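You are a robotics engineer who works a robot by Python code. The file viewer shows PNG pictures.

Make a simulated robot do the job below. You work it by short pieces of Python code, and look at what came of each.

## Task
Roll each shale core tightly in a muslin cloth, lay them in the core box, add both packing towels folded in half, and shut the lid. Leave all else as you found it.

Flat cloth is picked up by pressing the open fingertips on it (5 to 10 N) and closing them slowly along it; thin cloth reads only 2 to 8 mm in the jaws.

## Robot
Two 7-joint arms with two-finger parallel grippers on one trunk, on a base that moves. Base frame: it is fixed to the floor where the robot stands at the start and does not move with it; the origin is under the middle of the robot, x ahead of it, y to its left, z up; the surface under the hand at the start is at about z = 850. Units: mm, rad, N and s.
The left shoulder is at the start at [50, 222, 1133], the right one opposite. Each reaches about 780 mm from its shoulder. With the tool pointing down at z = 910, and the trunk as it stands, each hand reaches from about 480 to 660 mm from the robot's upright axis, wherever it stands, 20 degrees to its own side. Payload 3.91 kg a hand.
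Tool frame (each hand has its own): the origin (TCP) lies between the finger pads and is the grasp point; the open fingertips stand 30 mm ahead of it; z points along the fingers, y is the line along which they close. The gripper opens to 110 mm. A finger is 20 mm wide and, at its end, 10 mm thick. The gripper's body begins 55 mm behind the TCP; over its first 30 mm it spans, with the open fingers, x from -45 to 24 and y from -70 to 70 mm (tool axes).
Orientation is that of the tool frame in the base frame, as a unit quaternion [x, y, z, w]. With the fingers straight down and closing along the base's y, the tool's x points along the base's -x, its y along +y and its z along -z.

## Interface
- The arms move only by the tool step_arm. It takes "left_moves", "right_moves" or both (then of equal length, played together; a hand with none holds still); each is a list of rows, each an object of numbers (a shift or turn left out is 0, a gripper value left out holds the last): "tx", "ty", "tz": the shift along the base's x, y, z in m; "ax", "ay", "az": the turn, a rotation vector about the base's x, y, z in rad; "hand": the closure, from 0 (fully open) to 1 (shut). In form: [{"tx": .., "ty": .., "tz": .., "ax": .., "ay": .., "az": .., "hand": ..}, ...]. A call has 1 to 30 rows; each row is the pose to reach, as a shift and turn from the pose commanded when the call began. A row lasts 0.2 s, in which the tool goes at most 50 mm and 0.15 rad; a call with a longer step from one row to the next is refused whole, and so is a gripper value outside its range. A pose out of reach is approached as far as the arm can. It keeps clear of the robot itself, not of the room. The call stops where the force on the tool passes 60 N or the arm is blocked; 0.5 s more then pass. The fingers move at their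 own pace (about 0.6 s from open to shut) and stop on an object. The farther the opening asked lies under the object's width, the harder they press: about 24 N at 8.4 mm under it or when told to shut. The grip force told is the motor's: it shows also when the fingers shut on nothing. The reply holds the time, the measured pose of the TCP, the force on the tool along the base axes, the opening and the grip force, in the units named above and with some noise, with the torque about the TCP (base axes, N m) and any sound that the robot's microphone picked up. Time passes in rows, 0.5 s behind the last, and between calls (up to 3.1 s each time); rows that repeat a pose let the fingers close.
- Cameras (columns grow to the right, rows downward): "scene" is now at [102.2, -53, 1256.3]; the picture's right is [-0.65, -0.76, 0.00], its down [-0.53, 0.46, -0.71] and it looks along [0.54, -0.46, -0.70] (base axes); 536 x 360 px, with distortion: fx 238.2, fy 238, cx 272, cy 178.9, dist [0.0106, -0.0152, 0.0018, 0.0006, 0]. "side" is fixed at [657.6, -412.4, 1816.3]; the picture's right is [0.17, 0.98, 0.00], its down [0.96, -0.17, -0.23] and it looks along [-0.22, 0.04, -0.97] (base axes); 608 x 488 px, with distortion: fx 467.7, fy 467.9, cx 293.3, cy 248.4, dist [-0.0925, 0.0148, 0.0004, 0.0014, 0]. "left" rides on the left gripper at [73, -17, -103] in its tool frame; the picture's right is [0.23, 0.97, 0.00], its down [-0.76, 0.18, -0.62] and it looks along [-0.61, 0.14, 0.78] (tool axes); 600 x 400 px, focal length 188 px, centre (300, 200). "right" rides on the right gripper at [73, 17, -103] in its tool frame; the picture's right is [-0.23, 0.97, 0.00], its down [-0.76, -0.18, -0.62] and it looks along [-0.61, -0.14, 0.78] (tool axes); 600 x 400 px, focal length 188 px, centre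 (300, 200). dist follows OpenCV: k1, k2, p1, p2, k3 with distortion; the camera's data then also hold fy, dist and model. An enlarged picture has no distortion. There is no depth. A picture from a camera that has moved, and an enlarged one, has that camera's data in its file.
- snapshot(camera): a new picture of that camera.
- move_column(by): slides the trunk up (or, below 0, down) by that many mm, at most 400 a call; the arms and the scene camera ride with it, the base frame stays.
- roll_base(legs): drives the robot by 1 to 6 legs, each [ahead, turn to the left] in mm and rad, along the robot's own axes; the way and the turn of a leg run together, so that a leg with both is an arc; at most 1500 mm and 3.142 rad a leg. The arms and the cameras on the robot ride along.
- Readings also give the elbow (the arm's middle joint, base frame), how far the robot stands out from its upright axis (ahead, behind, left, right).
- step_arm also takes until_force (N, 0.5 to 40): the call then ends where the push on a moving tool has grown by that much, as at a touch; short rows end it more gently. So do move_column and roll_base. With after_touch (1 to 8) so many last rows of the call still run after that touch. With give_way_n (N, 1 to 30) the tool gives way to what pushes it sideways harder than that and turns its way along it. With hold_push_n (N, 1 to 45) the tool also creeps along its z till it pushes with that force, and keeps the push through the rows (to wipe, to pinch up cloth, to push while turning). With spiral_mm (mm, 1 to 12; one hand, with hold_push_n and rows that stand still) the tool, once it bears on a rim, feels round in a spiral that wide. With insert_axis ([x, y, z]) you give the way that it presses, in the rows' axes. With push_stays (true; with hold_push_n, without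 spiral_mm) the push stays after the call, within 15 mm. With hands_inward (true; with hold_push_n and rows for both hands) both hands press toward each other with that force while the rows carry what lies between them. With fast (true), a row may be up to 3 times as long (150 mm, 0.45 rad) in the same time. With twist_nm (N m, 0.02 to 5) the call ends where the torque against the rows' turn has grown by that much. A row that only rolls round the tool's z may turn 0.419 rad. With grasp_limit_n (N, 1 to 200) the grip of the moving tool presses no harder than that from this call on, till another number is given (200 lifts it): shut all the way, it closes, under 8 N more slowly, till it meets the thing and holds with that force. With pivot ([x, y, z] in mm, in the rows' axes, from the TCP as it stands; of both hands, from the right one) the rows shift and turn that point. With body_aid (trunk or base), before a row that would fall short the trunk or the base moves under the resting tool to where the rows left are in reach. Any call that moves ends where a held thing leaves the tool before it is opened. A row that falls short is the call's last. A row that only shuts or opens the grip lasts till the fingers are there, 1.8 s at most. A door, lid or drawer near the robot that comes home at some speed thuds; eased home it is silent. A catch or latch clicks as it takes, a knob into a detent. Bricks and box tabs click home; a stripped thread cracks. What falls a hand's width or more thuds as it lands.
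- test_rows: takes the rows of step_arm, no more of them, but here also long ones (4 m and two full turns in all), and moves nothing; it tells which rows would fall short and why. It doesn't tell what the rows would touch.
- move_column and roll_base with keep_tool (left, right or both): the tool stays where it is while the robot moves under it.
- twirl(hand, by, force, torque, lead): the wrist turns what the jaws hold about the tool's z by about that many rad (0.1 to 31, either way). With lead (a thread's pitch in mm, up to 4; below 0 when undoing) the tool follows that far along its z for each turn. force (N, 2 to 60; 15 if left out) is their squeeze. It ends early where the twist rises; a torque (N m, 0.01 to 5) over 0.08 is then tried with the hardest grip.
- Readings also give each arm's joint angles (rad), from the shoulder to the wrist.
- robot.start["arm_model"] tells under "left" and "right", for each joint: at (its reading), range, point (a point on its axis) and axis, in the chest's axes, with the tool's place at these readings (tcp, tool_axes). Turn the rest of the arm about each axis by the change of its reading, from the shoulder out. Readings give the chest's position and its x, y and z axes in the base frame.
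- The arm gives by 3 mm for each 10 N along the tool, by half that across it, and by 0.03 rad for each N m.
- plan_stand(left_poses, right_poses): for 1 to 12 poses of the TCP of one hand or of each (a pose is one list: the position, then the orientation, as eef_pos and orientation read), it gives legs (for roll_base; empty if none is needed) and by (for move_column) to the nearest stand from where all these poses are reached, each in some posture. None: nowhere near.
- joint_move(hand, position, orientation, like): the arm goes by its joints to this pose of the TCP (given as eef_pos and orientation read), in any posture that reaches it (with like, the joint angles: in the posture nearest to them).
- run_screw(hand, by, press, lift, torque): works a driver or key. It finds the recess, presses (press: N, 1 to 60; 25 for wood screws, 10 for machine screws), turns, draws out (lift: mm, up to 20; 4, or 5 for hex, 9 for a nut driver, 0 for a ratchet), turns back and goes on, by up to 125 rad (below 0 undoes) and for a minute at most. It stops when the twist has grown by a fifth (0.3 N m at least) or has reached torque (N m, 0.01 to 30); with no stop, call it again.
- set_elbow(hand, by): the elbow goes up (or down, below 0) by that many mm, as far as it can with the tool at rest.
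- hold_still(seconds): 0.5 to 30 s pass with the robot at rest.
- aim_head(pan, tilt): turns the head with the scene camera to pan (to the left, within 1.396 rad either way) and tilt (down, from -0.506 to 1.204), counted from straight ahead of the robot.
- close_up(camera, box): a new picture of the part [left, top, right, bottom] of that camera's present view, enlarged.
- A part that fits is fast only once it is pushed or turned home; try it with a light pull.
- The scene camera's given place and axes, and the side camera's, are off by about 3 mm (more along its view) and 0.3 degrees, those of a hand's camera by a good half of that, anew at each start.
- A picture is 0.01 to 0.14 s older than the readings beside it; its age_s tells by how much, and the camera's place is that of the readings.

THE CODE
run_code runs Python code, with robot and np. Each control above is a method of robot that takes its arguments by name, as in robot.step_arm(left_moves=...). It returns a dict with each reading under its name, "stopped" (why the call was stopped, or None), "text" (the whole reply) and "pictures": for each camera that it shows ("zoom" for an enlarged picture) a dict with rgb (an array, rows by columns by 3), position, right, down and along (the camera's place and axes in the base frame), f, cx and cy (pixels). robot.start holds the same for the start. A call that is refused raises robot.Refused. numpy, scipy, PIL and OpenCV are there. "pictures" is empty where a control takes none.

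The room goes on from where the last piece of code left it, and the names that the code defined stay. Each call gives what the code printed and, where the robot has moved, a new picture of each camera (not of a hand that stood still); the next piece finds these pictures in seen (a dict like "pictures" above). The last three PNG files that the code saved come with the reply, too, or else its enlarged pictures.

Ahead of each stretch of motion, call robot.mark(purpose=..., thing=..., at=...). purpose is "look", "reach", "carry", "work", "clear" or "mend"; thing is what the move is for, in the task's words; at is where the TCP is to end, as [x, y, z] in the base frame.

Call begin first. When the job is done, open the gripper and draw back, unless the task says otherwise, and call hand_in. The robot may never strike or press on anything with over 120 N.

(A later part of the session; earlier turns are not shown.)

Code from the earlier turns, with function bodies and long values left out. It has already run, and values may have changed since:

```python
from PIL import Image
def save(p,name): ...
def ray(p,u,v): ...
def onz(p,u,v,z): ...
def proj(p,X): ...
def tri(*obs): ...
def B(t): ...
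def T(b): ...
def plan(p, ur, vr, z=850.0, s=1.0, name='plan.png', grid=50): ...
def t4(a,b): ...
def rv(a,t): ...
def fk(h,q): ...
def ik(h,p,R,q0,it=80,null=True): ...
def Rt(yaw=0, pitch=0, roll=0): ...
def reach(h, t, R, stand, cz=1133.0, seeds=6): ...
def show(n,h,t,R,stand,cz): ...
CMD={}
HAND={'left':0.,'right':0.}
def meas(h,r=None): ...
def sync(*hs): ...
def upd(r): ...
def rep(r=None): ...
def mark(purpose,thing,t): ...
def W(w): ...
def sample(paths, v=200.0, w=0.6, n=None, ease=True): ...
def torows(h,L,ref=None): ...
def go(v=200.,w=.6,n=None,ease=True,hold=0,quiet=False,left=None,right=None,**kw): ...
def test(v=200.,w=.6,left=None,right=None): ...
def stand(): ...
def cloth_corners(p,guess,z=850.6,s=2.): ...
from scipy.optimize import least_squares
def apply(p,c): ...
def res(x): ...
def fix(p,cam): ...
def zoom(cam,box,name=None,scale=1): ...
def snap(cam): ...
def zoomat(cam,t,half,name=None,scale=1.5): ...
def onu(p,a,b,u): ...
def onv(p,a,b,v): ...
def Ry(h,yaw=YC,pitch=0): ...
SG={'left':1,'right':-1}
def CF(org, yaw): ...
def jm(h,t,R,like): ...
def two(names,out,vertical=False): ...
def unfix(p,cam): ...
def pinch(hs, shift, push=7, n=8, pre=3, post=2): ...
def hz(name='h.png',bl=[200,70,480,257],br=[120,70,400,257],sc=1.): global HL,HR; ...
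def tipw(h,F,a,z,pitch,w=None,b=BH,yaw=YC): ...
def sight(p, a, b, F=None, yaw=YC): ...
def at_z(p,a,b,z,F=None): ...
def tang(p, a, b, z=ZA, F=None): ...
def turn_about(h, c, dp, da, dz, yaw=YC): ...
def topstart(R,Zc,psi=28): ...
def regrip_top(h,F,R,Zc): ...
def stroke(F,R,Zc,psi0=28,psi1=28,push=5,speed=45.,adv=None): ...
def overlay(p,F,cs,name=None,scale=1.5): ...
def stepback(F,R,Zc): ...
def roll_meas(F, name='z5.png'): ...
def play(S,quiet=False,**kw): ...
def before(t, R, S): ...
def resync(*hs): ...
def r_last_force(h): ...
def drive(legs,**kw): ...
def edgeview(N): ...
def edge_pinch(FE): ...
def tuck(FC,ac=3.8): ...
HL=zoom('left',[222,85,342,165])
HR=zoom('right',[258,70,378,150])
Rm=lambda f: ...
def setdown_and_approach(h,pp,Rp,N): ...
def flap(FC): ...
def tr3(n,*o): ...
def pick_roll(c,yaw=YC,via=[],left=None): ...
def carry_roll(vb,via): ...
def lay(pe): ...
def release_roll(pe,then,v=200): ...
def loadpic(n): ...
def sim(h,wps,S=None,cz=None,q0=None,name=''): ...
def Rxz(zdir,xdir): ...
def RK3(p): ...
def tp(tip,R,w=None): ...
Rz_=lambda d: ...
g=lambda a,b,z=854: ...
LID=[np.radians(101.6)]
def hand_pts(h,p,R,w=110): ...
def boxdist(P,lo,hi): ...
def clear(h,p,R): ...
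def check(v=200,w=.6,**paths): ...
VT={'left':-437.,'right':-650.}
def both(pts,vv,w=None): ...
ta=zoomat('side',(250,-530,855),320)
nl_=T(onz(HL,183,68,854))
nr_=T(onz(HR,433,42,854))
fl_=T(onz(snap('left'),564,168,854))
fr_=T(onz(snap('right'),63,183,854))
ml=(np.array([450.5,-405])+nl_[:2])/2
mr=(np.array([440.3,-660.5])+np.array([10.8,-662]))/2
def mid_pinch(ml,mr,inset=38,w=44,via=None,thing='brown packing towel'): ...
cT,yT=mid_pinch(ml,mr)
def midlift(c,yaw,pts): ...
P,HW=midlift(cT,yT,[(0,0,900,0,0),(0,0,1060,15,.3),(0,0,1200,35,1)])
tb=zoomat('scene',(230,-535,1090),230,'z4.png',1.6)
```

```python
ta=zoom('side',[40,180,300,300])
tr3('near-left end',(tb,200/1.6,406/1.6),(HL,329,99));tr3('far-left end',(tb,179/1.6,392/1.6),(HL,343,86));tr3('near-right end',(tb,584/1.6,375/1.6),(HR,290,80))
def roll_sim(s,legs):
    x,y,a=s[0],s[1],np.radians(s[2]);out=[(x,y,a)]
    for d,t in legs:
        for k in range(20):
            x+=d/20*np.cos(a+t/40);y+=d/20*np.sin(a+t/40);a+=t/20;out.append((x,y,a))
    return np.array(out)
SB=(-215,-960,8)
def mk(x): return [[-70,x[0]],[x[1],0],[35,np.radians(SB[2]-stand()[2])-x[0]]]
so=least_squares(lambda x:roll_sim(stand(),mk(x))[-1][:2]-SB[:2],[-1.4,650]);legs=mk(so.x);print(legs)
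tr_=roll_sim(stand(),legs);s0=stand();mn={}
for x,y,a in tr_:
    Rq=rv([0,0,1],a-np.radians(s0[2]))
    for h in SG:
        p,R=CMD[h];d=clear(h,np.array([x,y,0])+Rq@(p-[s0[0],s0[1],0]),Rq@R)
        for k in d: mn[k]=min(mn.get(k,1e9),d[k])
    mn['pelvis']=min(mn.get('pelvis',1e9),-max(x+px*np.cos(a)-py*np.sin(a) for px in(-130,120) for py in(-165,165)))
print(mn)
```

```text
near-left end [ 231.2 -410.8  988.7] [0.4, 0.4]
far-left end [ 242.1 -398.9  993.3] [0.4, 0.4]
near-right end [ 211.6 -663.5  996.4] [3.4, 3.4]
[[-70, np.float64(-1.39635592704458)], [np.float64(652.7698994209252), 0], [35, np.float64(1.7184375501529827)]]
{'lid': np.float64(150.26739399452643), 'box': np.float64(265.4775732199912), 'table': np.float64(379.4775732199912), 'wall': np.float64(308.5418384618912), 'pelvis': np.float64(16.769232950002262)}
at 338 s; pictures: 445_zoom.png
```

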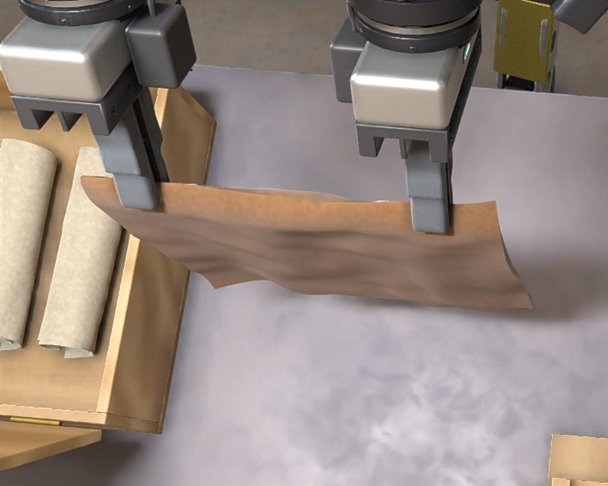

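```python
import inspect
print(legs)
stand(); rep()
p=snap('scene'); Image.fromarray(p['rgb']).resize((1072,720)).save('a.png')
p=snap('side'); Image.fromarray(p['rgb']).resize((1216,976)).save('b.png')
```

```text
[[-70, np.float64(-1.39635592704458)], [np.float64(652.7698994209252), 0], [35, np.float64(1.7184375501529827)]]
t 337.5 stopped: None
 left  p [ 212.6 -448.1 1223. ] z [ 0.58  0.   -0.82] x [0. 1. 0.] F [-1.3  0.3 -1.2] w 4.5 g 23.3 q [ 2.26  0.09 -1.48  1.52  1.63 -1.77  0.01]
 right p [ 212.8 -622.5 1223.2] z [ 0.57  0.   -0.82] x [-0. -1. -0.] F [-0.7 -0.4 -0.5] w 5.9 g 2.5 q [ 1.86  0.84 -1.03  1.85  1.51 -1.83 -0.76]
 base [-191.9 -336.6] -10.5 chest z 1130.6
 > left_mean force: [-1.32, 0.57, -0.99]
 > right_mean force: [-0.82, -0.07, -0.71]
 > left joints allow a turn about the tool's z of: [2.967, -2.967]
 > right joints allow a turn about the tool's z of: [3.665, -2.094]
at 338 s; pictures: a.png, b.png
```

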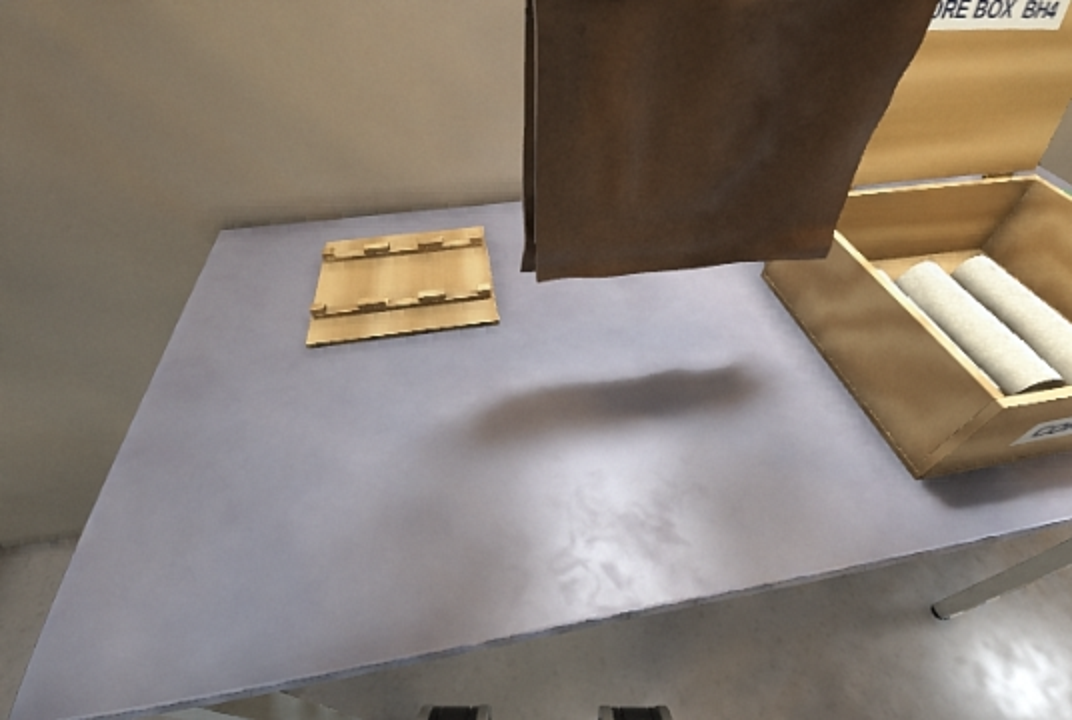

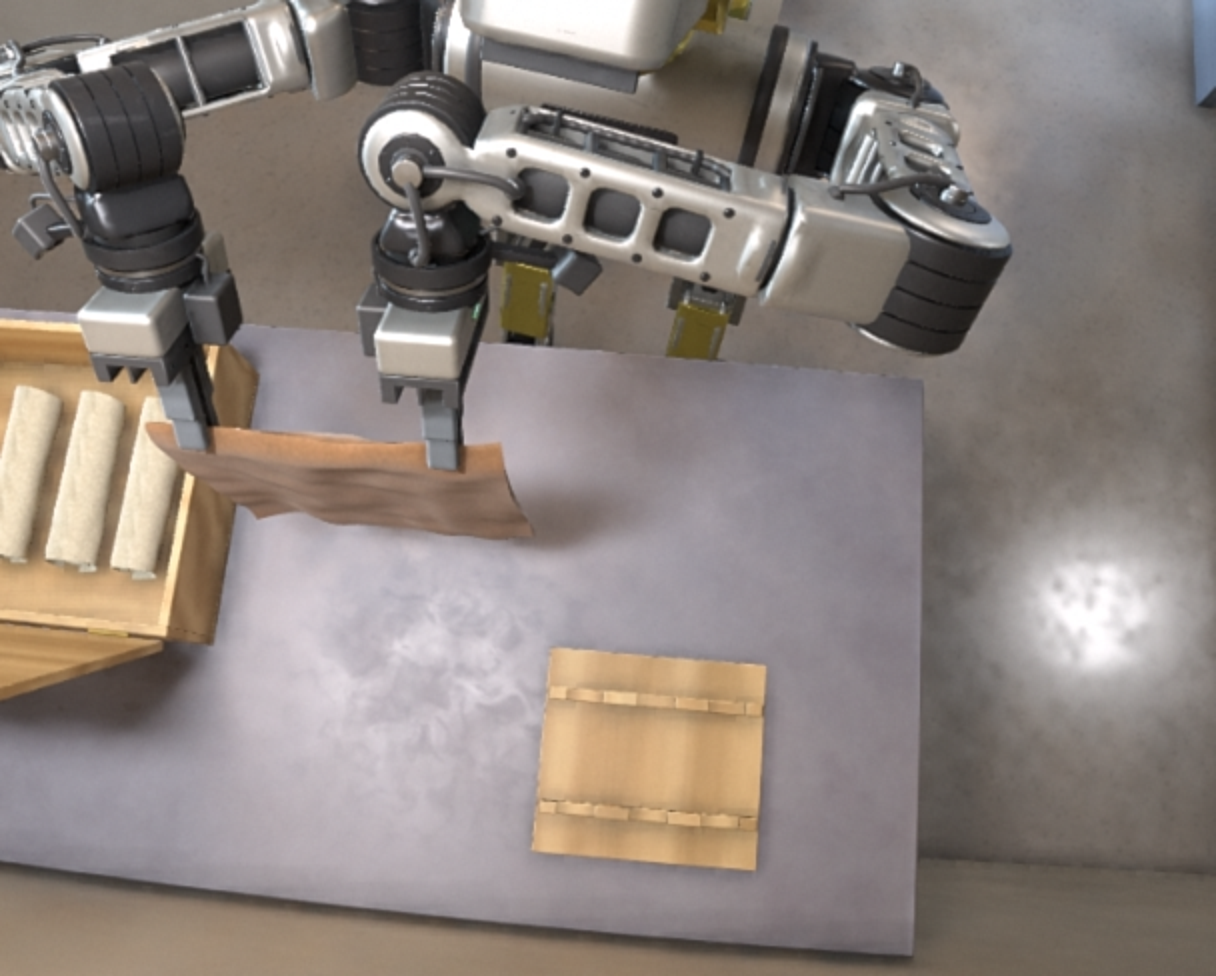

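```python
from scipy.optimize import fsolve
s0=stand()
print(s0, SB)
print(roll_sim(s0,legs) if s0 is not None else None)
import dis
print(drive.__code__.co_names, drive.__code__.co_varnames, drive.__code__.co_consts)
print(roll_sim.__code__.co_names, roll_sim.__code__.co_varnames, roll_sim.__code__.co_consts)
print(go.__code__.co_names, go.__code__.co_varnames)
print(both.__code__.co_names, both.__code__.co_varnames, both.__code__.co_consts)
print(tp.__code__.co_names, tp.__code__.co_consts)
print(CMD, HAND)
```

```text
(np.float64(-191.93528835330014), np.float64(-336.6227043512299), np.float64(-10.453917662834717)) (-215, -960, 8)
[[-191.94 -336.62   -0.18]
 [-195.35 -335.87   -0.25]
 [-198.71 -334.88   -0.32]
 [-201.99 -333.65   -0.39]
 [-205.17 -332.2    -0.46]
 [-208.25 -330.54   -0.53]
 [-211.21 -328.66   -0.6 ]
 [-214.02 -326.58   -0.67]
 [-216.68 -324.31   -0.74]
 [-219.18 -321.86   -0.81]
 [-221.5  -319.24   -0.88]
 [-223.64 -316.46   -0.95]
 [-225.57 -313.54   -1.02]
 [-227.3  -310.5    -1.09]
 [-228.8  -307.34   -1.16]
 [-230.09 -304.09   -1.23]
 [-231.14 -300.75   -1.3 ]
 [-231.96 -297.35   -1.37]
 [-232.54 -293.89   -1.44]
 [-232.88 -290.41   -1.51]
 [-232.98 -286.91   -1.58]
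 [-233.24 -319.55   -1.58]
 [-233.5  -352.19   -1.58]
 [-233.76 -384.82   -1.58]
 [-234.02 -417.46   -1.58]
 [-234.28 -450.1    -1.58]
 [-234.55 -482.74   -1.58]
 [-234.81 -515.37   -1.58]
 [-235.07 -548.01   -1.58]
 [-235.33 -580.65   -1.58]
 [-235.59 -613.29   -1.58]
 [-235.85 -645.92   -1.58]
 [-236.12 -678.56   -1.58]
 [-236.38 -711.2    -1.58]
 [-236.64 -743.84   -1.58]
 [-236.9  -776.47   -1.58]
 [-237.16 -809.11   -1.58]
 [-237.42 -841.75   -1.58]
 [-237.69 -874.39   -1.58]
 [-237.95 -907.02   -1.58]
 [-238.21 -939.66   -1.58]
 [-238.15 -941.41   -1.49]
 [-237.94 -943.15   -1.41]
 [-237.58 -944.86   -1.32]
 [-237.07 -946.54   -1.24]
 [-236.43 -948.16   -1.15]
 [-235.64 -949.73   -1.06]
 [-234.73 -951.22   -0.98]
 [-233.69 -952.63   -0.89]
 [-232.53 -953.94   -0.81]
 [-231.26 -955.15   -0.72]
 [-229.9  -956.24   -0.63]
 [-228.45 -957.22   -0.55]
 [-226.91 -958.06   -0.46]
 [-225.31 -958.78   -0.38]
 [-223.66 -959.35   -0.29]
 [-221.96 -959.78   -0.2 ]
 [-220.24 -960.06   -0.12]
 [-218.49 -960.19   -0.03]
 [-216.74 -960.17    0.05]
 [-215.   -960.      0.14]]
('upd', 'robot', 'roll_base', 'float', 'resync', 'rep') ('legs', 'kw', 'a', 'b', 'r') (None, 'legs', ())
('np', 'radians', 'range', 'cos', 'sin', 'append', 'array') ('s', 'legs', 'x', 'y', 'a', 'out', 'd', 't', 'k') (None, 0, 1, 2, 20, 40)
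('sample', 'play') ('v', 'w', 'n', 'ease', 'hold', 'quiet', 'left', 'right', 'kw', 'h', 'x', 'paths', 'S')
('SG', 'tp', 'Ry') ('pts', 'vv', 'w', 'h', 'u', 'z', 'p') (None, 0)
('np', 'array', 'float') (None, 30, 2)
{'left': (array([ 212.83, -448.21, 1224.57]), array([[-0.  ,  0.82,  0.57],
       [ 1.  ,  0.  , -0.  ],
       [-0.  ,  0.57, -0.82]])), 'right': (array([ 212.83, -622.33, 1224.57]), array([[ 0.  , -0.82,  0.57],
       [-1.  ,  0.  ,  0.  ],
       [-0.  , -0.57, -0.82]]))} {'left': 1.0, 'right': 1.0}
at 338 s; pictures: none, as the robot has not moved
```

```python
mark('carry','brown packing towel into the core box',(204,-937,1223))
drive(legs)
p=snap('scene'); Image.fromarray(p['rgb']).resize((1072,720)).save('a.png')
p=snap('side'); Image.fromarray(p['rgb']).resize((1216,976)).save('b.png')
```

```text
t 349.7 stopped: None
 left  p [ 194.1 -901.  1222.8] z [ 0.54  0.21 -0.82] x [-0.36  0.93  0.  ] F [-1.1 -0.3 -0.9] w 4.2 g 22.7 q [ 2.26  0.09 -1.48  1.52  1.63 -1.78  0.02]
 right p [  257.  -1064.6  1222.9] z [ 0.53  0.21 -0.82] x [ 0.36 -0.93 -0.  ] F [-0.1 -1.2 -0.6] w 4.2 g 23.7 q [ 1.85  0.84 -1.03  1.85  1.51 -1.83 -0.77]
 base [-224.4 -945.1] 10.7 chest z 1130.6
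at 351 s; pictures: scene, right, left, side, a.png, b.png
```

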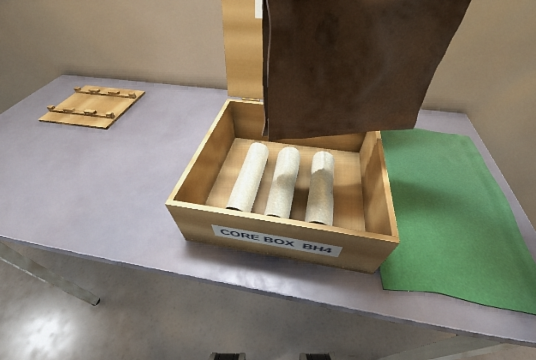

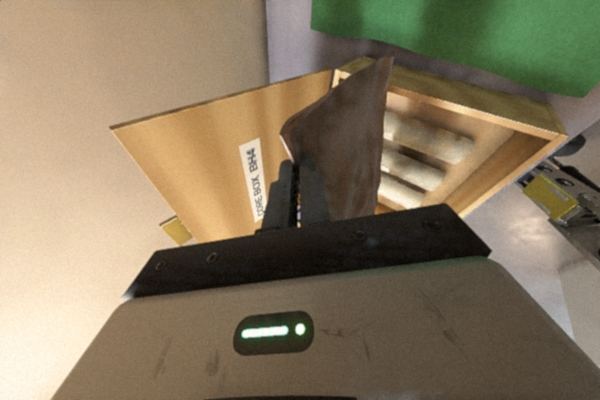

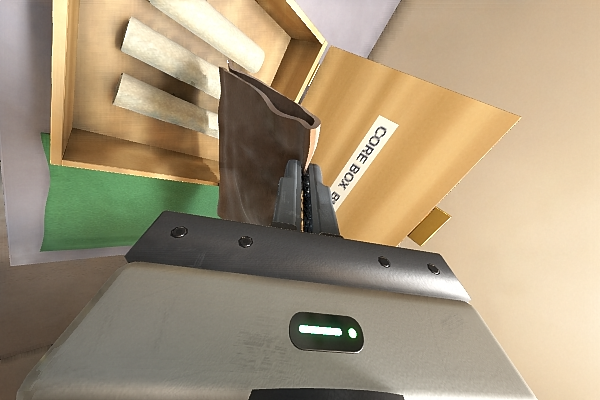

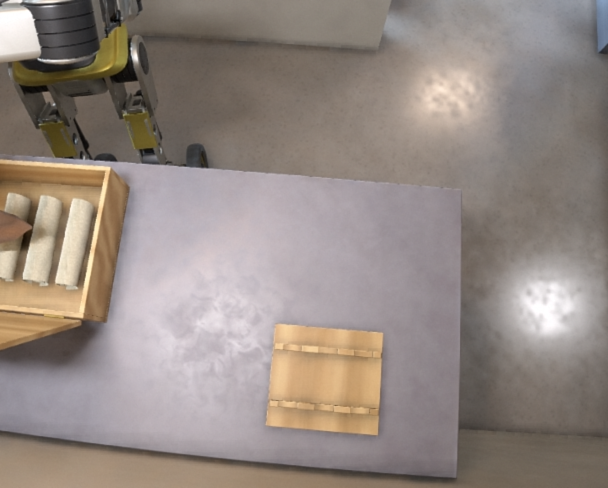

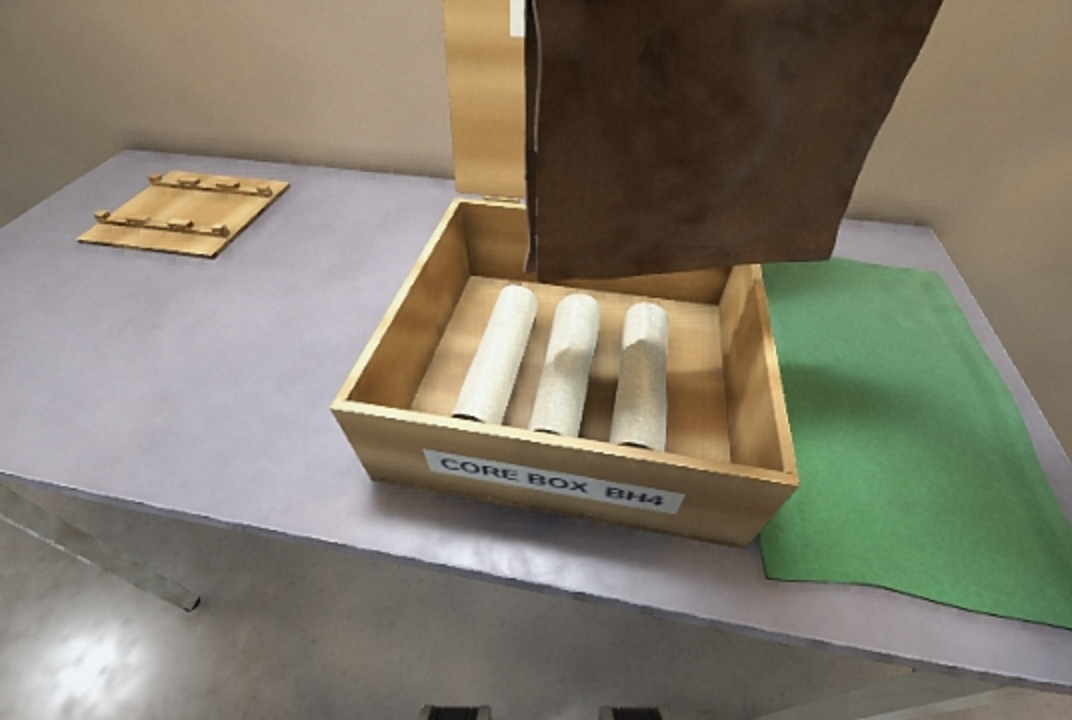

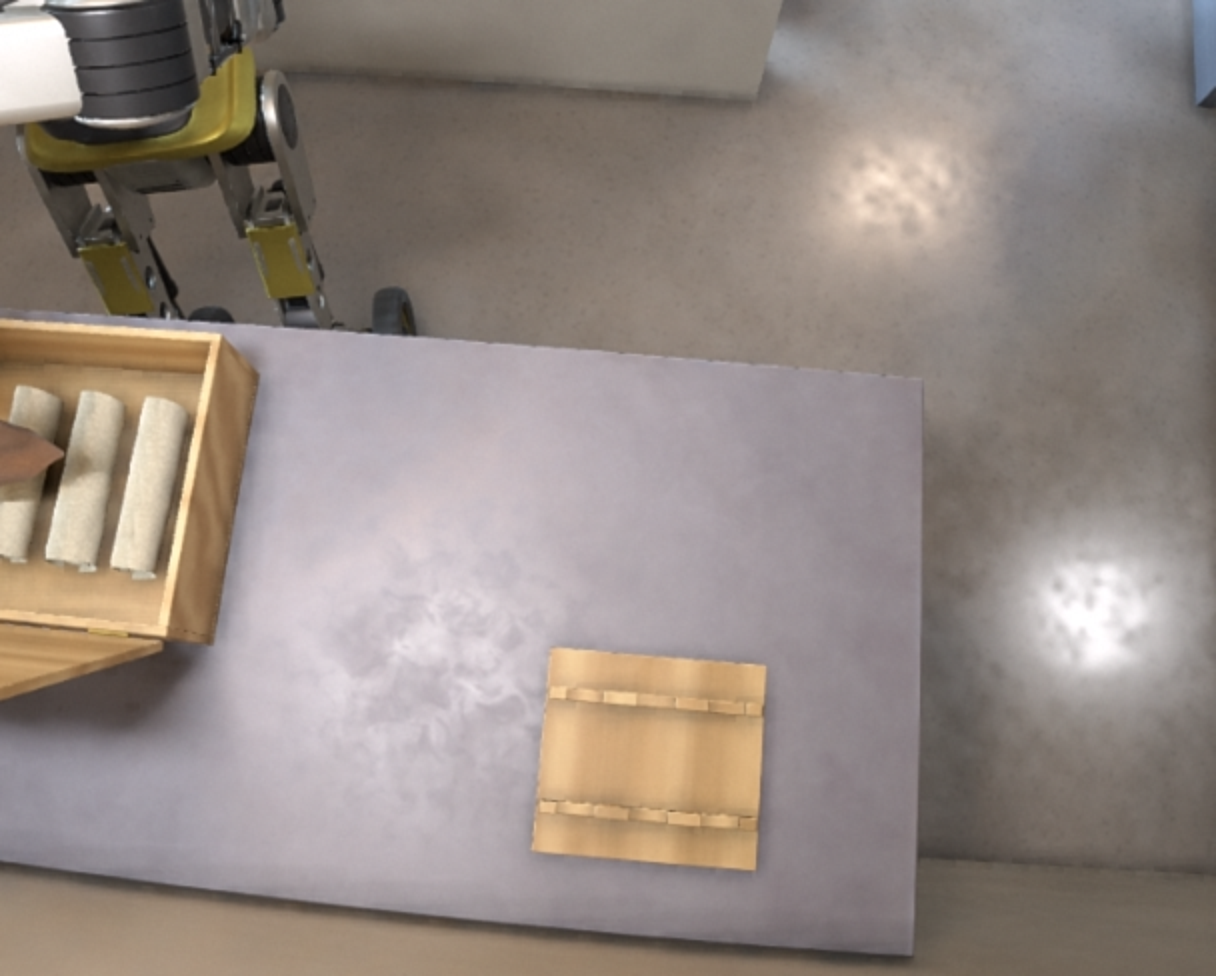

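```python
ps=snap('scene')
plan(ps,(0,420),(-1120,-680),z=964,s=2,name='a.png',grid=50)
pl=snap('left'); pr=snap('right')
zl=zoom('left',[380,170,500,270],'b.png',1)
zr=zoom('right',[120,180,240,280],'c.png',1)
print(zl['rgb'].shape)
```

```text
(400, 600, 3)
at 351 s; pictures: a.png, b.png, c.png
```

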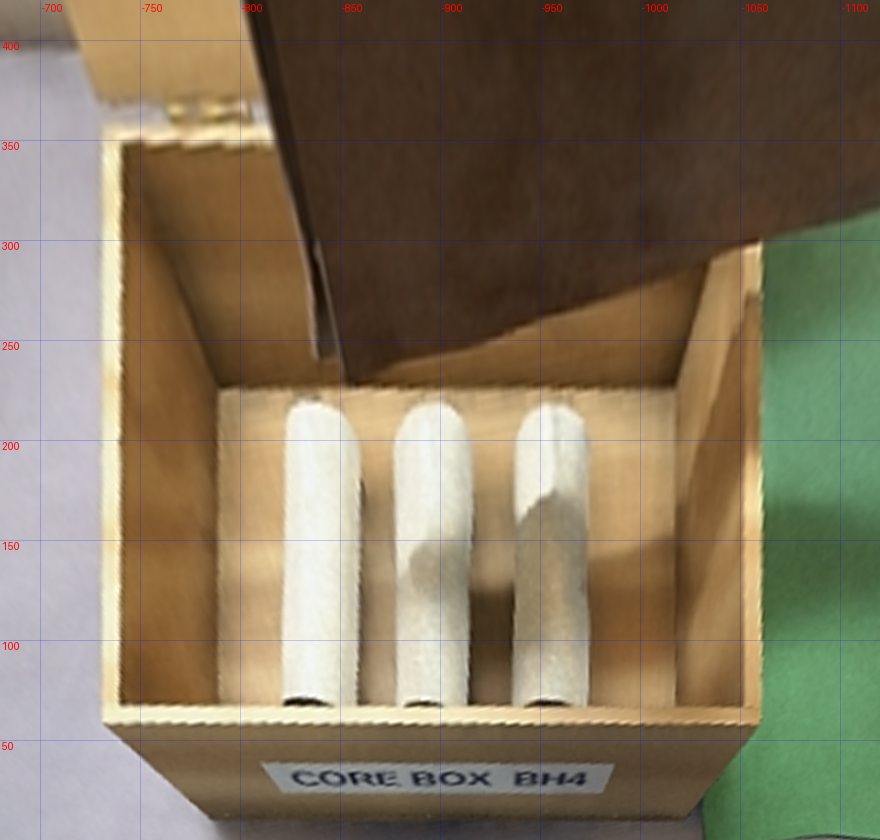

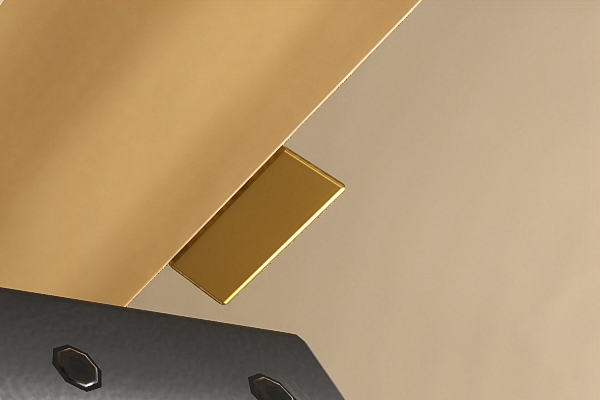

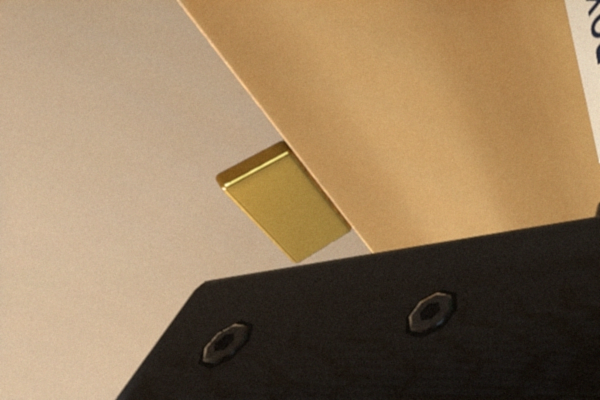

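```python
tr3('base L',(zl,286,151),(zr,351,231))
tr3('tip L',(zl,343,186),(zr,297,262))
tr3('tip R',(zl,222,303),(zr,224,189))
tr3('base R',(zl,173,264),(zr,289,152))
for nm,p,x,y,v in [('lid top L',pl,521,117,-730),('lid bot L',pl,332,46,-730),('lid top R',pr,110,127,-1060),('lid bot R',pr,333,69,-1060)]:
    print(nm,onv(p,x,y,v))
print(LID)
print(CMD)
```

```text
base L [ 426.3 -866.7 1263.2] [0.1, 0.1]
tip L [ 432.  -866.2 1283.2] [0.7, 0.7]
tip R [ 431.3 -923.9 1283.4] [0.8, 0.8]
base R [ 427.9 -923.4 1262.6] [0.2, 0.2]
lid top L [ 430.74 -730.   1259.51]
lid bot L [ 370.34 -730.    966.22]
lid top R [  428.97 -1060.    1259.72]
lid bot R [  359.47 -1060.     974.35]
[np.float64(1.7732545200262386)]
{'left': (array([ 194.13, -901.04, 1222.8 ]), array([[-0.36,  0.76,  0.54],
       [ 0.93,  0.29,  0.21],
       [ 0.  ,  0.58, -0.82]])), 'right': (array([  257.01, -1064.61,  1222.9 ]), array([[ 0.36, -0.76,  0.53],
       [-0.93, -0.29,  0.21],
       [-0.  , -0.57, -0.82]]))}
at 351 s; pictures: none, as the robot has not moved
```

```python
VB={'left':-895+87.3,'right':-895-87.3}
P1=both([(312,1180,38)],VB)
P2=both([(312,1180,38),(320,1132,38),(298,1108,36),(210,1020,26),(136,946,16),(117,922,12)],VB)
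print(P1)
print(check(**P2))
```

```text
{'left': [(array([ 293.53, -807.7 , 1203.64]), array([[-0.  ,  0.79,  0.62],
       [ 1.  ,  0.  ,  0.  ],
       [-0.  ,  0.62, -0.79]]), None)], 'right': [(array([ 293.53, -982.3 , 1203.64]), array([[-0.  , -0.79,  0.62],
       [-1.  ,  0.  ,  0.  ],
       [-0.  , -0.62, -0.79]]), None)]}
left {'lid': 93, 'box': 38, 'table': 141, 'wall': 279}
right {'lid': 93, 'box': 38, 'table': 141, 'wall': 279}
hands 73
14 rows: every row is in reach
True
at 351 s; pictures: scene, side
```

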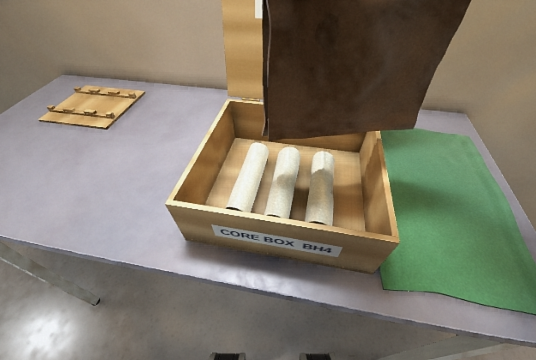

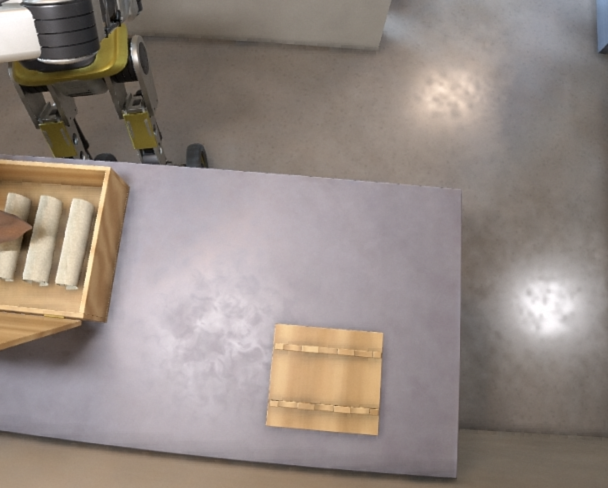

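```python
mark('carry','brown packing towel into the core box',(110,-808,951))
go(**both([(300,1184,38)],VB),v=130,w=0.4)
ps=snap('side'); pl=snap('left'); pr=snap('right'); pc=snap('scene')
zoomat('side',(280,-830,1000),170,'a.png',1)
Image.fromarray(pc['rgb']).resize((1072,720)).save('b.png')
```

```text
t 353.0 stopped: None
 left  p [ 281.5 -808.  1207.1] z [ 0.62  0.   -0.79] x [-0.  1. -0.] F [-1.9 -0.3  0. ] w 4.2 g 22.8 q [ 2.08  0.39 -1.5   1.53  1.48 -1.48 -0.58]
 right p [ 281.8 -982.  1206.9] z [ 0.62  0.   -0.79] x [ 0. -1. -0.] F [-0.4 -0.6 -1.7] w 4.2 g 24.0 q [ 2.04  0.55 -1.39  1.73  1.37 -1.78 -0.28]
 base [-224.4 -945.1] 10.7 chest z 1131.6
 > left joints allow a turn about the tool's z of: [2.269, -3.665]
 > right joints allow a turn about the tool's z of: [3.316, -2.618]
at 354 s; pictures: scene, right, left, side, a.png, b.png
```

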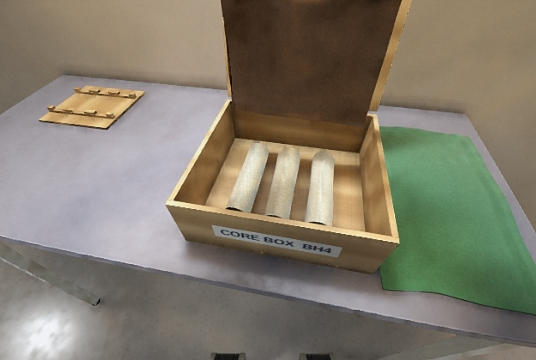

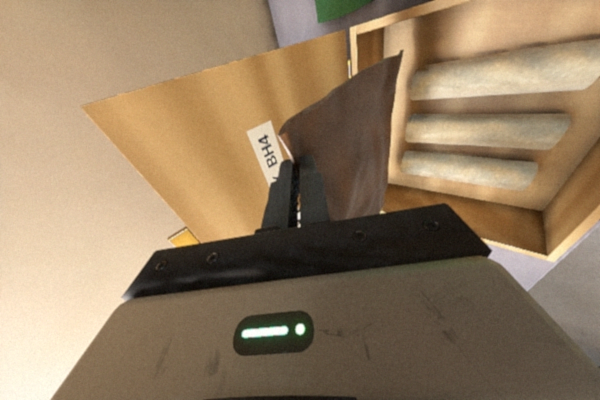

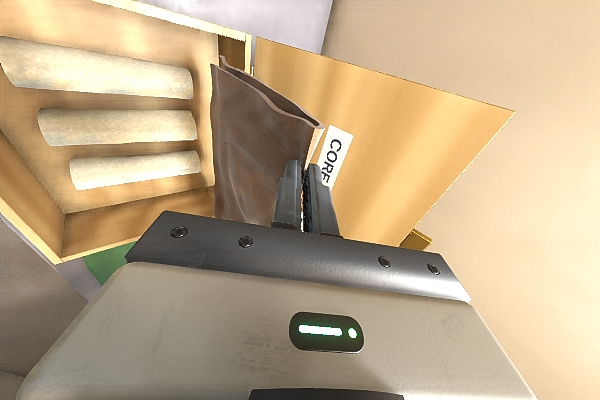

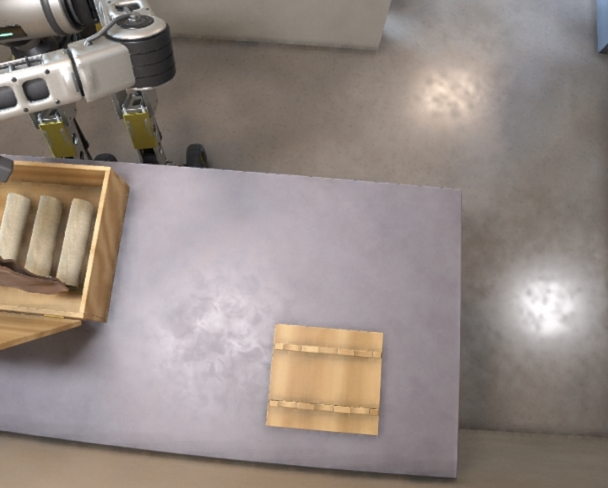

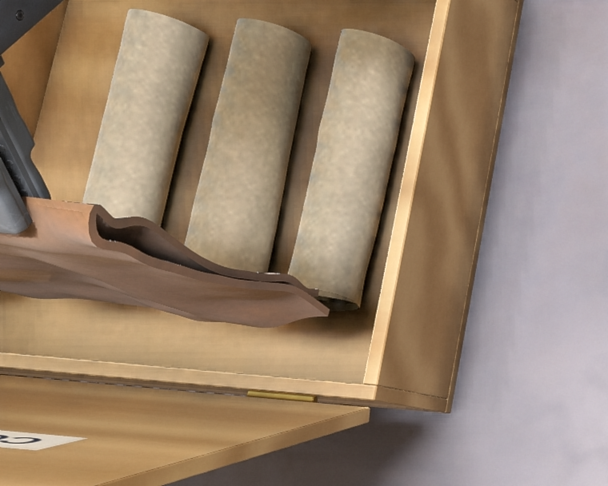

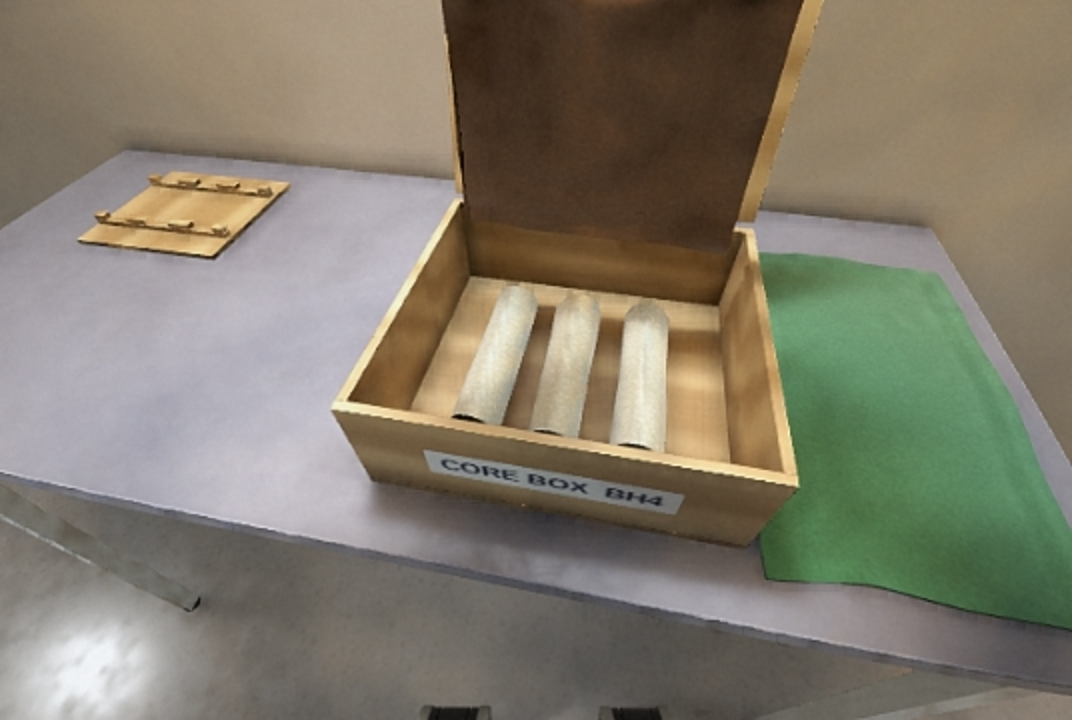

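```python
zs=zoomat('side',(280,-830,1000),170,None,1) if False else None
tr3('L near corner',(pl,211,64),(pc,463/2,219/2))
tr3('R near corner',(pr,402,50),(pc,730/2,251/2))
print(T(onz(pl,221,56,975)),T(onz(pl,211,64,975)),T(onz(pr,402,50,975)))
```

```text
L near corner [ 296.6 -767.1  980.1] [4.7, 4.7]
R near corner [  285.5 -1025.3   982.5] [2.4, 2.4]
[ 314.07 -761.19  975.  ] [ 301.02 -771.78  975.  ] [  288.59 -1022.33   975.  ]
at 354 s; pictures: none, as the robot has not moved
```

```python
mark('carry','brown packing towel onto the rolls in the core box',(111,-808,951))
P2=both([(316,1150,38),(318,1122,38),(294,1100,36),(208,1016,26),(136,946,16),(118,922,12)],VB)
go(**P2,v=130,w=0.5)
zoomat('side',(205,-860,910),190,'a.png',1)
zoomat('scene',(205,-895,910),230,'b.png',2)
```

```text
t 357.9 stopped: None
 left  p [ 111.8 -807.8  950.6] z [ 0.21 -0.   -0.98] x [ 0.  1. -0.] F [-0.9  0.7 -0.5] w 4.2 g 22.8 q [ 1.74  0.58 -1.72  2.2   1.44 -1.42 -0.12]
 right p [ 112.  -982.   951.2] z [ 0.21  0.   -0.98] x [-0. -1. -0.] F [-0.8 -0.5 -0.5] w 4.2 g 23.8 q [ 1.6   0.62 -1.57  2.33  1.4  -1.63  0.32]
 base [-224.3 -945.1] 10.7 chest z 1129.9
 > left joints allow a turn about the tool's z of: [2.793, -3.142]
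 > right joints allow a turn about the tool's z of: [2.793, -3.316]
at 358 s; pictures: scene, right, left, side, a.png, b.png
```

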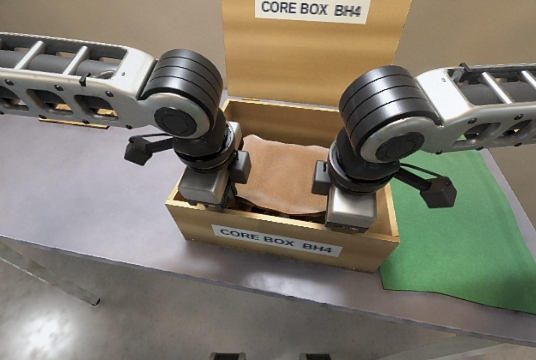

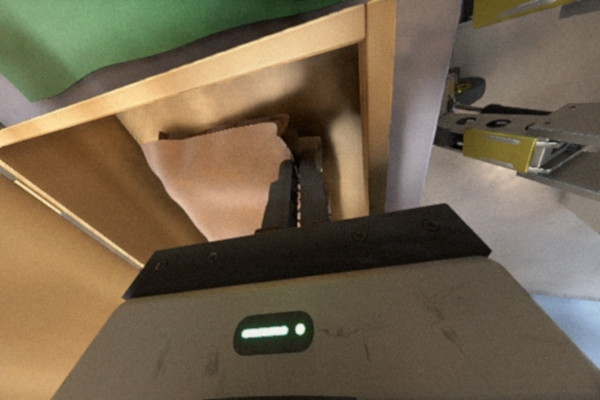

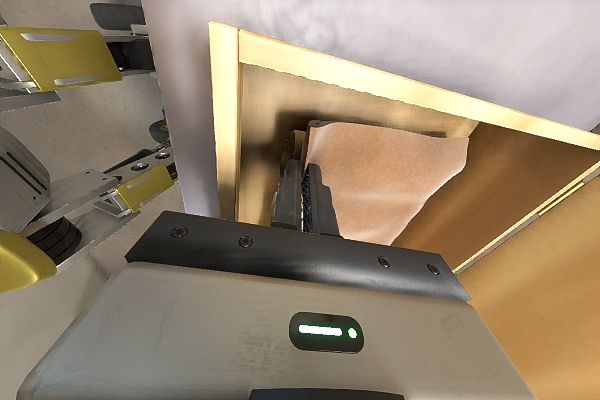

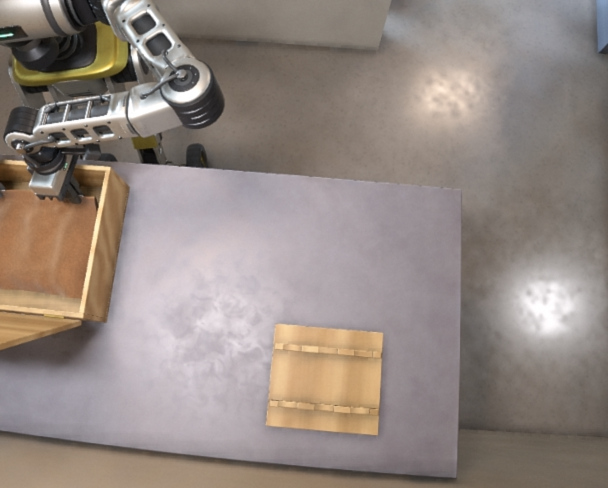

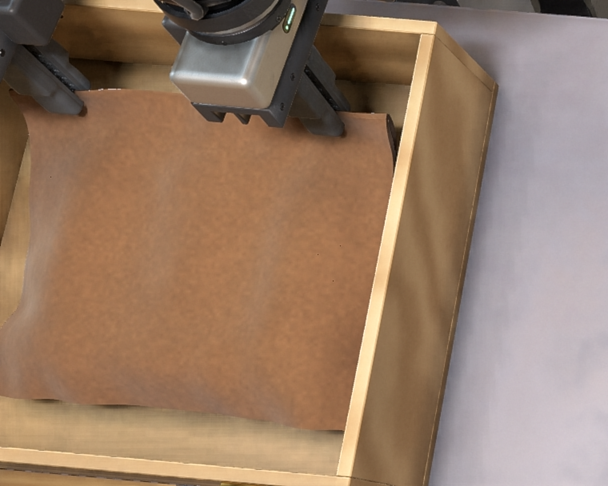

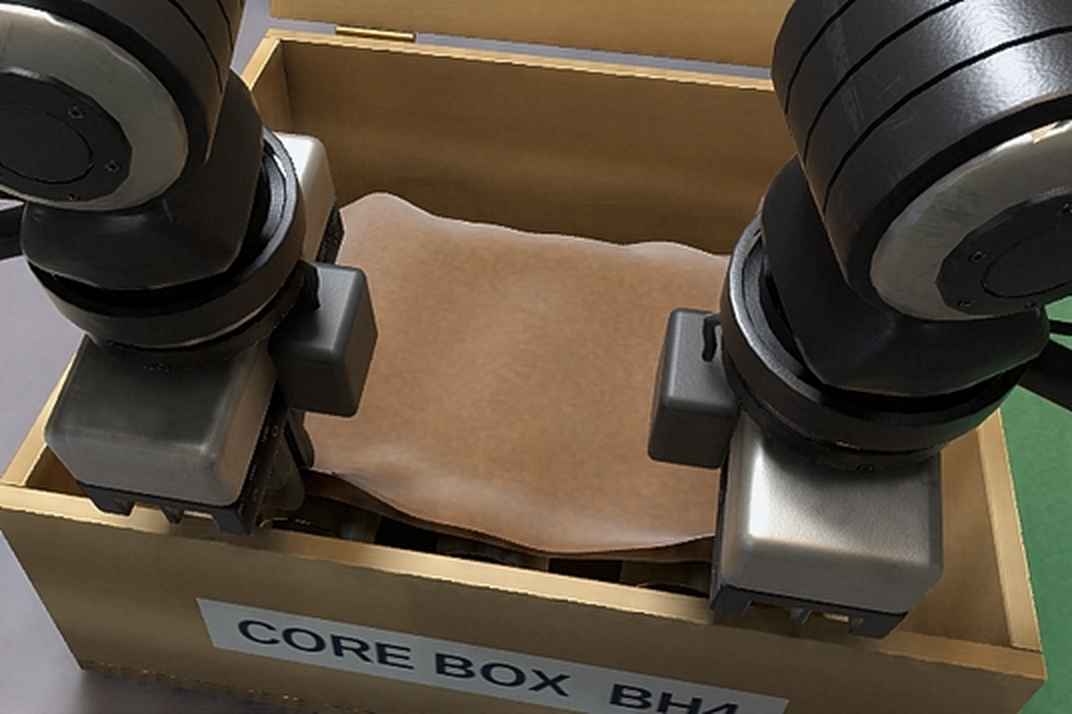

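```python
plan(pc,(-20,620),(-1440,-1020),z=853,s=1.6,name='a.png',grid=50)
for nm,x,y in [('near L',767,578),('far R',938,273),('far L?',762,253)]:
    print(nm,T(onz(pc,x/2,y/2,853)))
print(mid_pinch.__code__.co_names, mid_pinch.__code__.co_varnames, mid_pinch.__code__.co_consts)
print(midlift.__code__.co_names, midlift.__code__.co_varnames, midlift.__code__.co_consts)
import dis
dis.dis(mid_pinch)
```

```text
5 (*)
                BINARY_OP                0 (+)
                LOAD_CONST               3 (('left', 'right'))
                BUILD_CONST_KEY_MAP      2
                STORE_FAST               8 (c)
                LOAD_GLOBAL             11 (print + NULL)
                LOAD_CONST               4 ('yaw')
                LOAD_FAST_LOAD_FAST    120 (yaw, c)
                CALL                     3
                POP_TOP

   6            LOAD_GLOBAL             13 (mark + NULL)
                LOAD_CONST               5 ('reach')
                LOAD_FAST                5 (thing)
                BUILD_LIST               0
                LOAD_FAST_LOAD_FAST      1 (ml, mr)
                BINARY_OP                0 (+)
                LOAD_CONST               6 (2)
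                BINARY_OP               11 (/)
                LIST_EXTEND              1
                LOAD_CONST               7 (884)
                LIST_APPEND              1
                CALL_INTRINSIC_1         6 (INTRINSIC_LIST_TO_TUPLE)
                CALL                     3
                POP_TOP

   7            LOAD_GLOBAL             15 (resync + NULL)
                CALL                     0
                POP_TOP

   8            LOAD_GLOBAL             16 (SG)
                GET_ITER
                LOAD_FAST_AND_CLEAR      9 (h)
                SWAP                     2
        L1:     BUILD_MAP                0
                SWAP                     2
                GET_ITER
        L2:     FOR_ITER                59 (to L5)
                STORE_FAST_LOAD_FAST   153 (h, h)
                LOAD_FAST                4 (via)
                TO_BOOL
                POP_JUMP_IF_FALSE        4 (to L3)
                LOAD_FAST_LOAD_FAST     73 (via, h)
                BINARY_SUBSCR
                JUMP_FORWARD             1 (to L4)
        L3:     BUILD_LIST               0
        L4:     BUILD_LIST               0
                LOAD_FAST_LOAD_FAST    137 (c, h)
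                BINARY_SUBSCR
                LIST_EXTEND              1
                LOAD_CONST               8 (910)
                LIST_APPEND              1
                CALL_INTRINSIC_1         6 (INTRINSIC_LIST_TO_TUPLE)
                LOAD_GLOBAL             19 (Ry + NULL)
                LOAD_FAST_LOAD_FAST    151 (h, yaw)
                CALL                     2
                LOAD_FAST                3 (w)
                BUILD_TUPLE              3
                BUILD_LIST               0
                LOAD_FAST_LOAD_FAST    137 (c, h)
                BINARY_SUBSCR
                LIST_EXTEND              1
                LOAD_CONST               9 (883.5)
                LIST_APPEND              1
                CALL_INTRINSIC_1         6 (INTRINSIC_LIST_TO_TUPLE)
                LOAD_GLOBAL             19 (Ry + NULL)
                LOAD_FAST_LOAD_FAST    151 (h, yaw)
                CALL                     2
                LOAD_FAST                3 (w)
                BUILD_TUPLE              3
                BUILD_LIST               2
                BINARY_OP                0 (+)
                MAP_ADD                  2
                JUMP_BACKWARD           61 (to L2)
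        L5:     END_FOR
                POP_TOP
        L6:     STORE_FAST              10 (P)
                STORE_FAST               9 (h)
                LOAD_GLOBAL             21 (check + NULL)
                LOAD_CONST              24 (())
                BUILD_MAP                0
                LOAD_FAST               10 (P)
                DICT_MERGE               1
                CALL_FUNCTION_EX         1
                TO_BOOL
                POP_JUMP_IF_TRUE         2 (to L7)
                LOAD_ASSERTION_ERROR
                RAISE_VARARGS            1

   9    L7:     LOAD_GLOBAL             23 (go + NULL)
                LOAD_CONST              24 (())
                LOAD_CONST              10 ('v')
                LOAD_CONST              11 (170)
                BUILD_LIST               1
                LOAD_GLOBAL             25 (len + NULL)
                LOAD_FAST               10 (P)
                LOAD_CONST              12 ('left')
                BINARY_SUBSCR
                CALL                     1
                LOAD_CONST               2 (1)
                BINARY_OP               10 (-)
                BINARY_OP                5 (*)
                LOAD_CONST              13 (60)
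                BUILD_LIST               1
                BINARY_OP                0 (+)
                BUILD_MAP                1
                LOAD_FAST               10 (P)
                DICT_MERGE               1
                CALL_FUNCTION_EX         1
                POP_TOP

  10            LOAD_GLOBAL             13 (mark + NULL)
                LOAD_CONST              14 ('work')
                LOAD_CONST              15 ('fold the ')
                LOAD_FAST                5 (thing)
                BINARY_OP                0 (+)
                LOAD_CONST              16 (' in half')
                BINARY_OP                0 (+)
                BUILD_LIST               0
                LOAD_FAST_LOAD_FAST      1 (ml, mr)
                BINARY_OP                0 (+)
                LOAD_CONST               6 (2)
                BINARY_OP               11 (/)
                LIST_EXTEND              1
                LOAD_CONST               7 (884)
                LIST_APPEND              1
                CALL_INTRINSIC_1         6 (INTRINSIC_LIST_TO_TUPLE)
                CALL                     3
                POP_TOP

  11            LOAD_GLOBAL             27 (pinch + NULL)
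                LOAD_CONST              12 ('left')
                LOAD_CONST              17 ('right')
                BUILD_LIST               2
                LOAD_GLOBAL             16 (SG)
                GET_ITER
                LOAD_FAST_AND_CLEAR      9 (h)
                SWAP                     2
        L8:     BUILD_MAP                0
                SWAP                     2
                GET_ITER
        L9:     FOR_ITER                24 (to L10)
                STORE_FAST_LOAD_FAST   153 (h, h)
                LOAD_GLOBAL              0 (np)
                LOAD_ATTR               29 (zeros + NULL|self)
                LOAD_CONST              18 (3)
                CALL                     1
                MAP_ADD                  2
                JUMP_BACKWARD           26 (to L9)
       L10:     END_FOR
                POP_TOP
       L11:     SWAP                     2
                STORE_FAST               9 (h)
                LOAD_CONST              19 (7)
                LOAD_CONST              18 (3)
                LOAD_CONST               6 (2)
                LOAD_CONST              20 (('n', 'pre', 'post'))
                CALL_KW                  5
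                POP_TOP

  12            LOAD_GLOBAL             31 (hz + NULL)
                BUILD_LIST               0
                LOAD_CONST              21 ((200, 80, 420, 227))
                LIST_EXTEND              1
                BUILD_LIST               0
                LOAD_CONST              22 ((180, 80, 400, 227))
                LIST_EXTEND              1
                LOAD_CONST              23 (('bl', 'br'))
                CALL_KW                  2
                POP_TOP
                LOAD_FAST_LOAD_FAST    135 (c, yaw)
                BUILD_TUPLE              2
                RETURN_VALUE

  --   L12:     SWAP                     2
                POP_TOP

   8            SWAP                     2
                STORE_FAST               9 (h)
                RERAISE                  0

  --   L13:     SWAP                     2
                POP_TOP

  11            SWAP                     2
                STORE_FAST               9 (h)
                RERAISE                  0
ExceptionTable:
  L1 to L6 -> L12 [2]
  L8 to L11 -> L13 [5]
at 358 s; pictures: a.png
```

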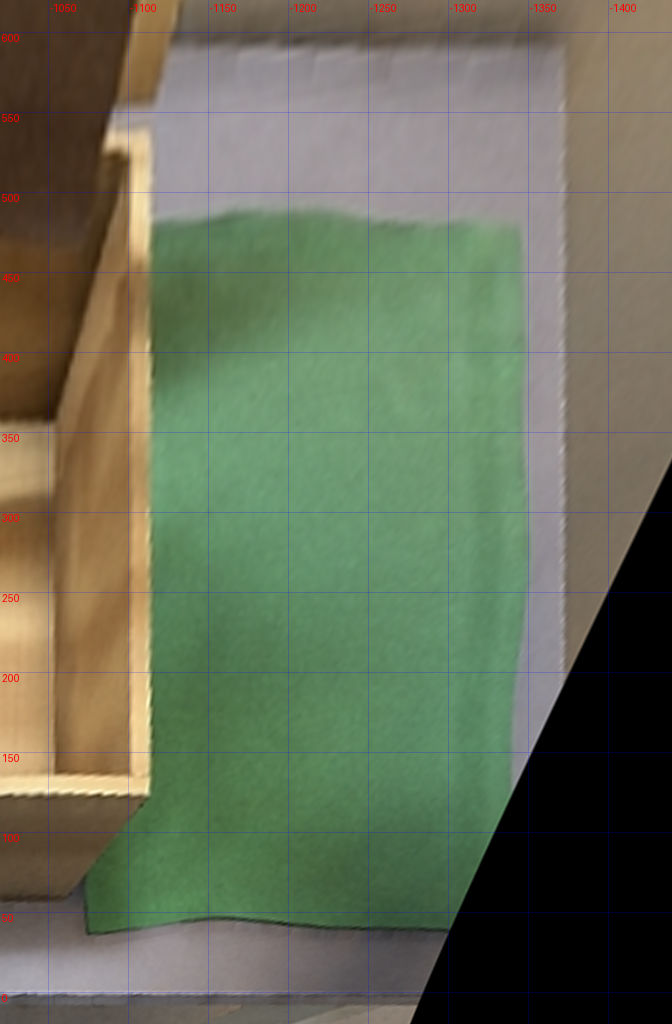

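```python
mark('clear','brown packing towel',(160,-808,1070))
P={h:[tp((120,VB[h],923),Ry(h,0,11),28),tp((122,VB[h],926),Ry(h,0,10),28),tp((130,VB[h],978),Ry(h,0,6),30),tp((160,VB[h],1040),Ry(h,0,0),44)] for h in SG}
print(check(**P))
go(**P,v=[6,12,110,160])
zoomat('side',(205,-860,910),190,'a.png',1)
zoomat('scene',(205,-895,910),230,'b.png',2)
```

```text
left {'lid': 160, 'box': 37, 'table': 141, 'wall': 370}
right {'lid': 160, 'box': 37, 'table': 141, 'wall': 370}
hands 75
7 rows: every row is in reach
True
t 361.1 stopped: None
 left  p [ 159.5 -808.  1070.6] z [ 0. -0. -1.] x [ 0.  1. -0.] F [-2.2 -0.2 -0.8] w 44.8 g 0.1 q [ 1.9   0.46 -1.54  1.75  1.89 -1.69 -0.44]
 right p [ 159.8 -982.  1070.1] z [ 0. -0. -1.] x [ 0. -1.  0.] F [-0.2  0.3 -1.4] w 42.3 g 0.1 q [ 1.8   0.61 -1.39  1.94  1.87 -1.79 -0.01]
 base [-224.3 -945.1] 10.7 chest z 1130.9
 > left joints allow a turn about the tool's z of: [2.618, -4.014]
 > right joints allow a turn about the tool's z of: [3.142, -2.967]
at 361 s; pictures: scene, right, left, side, a.png, b.png
```

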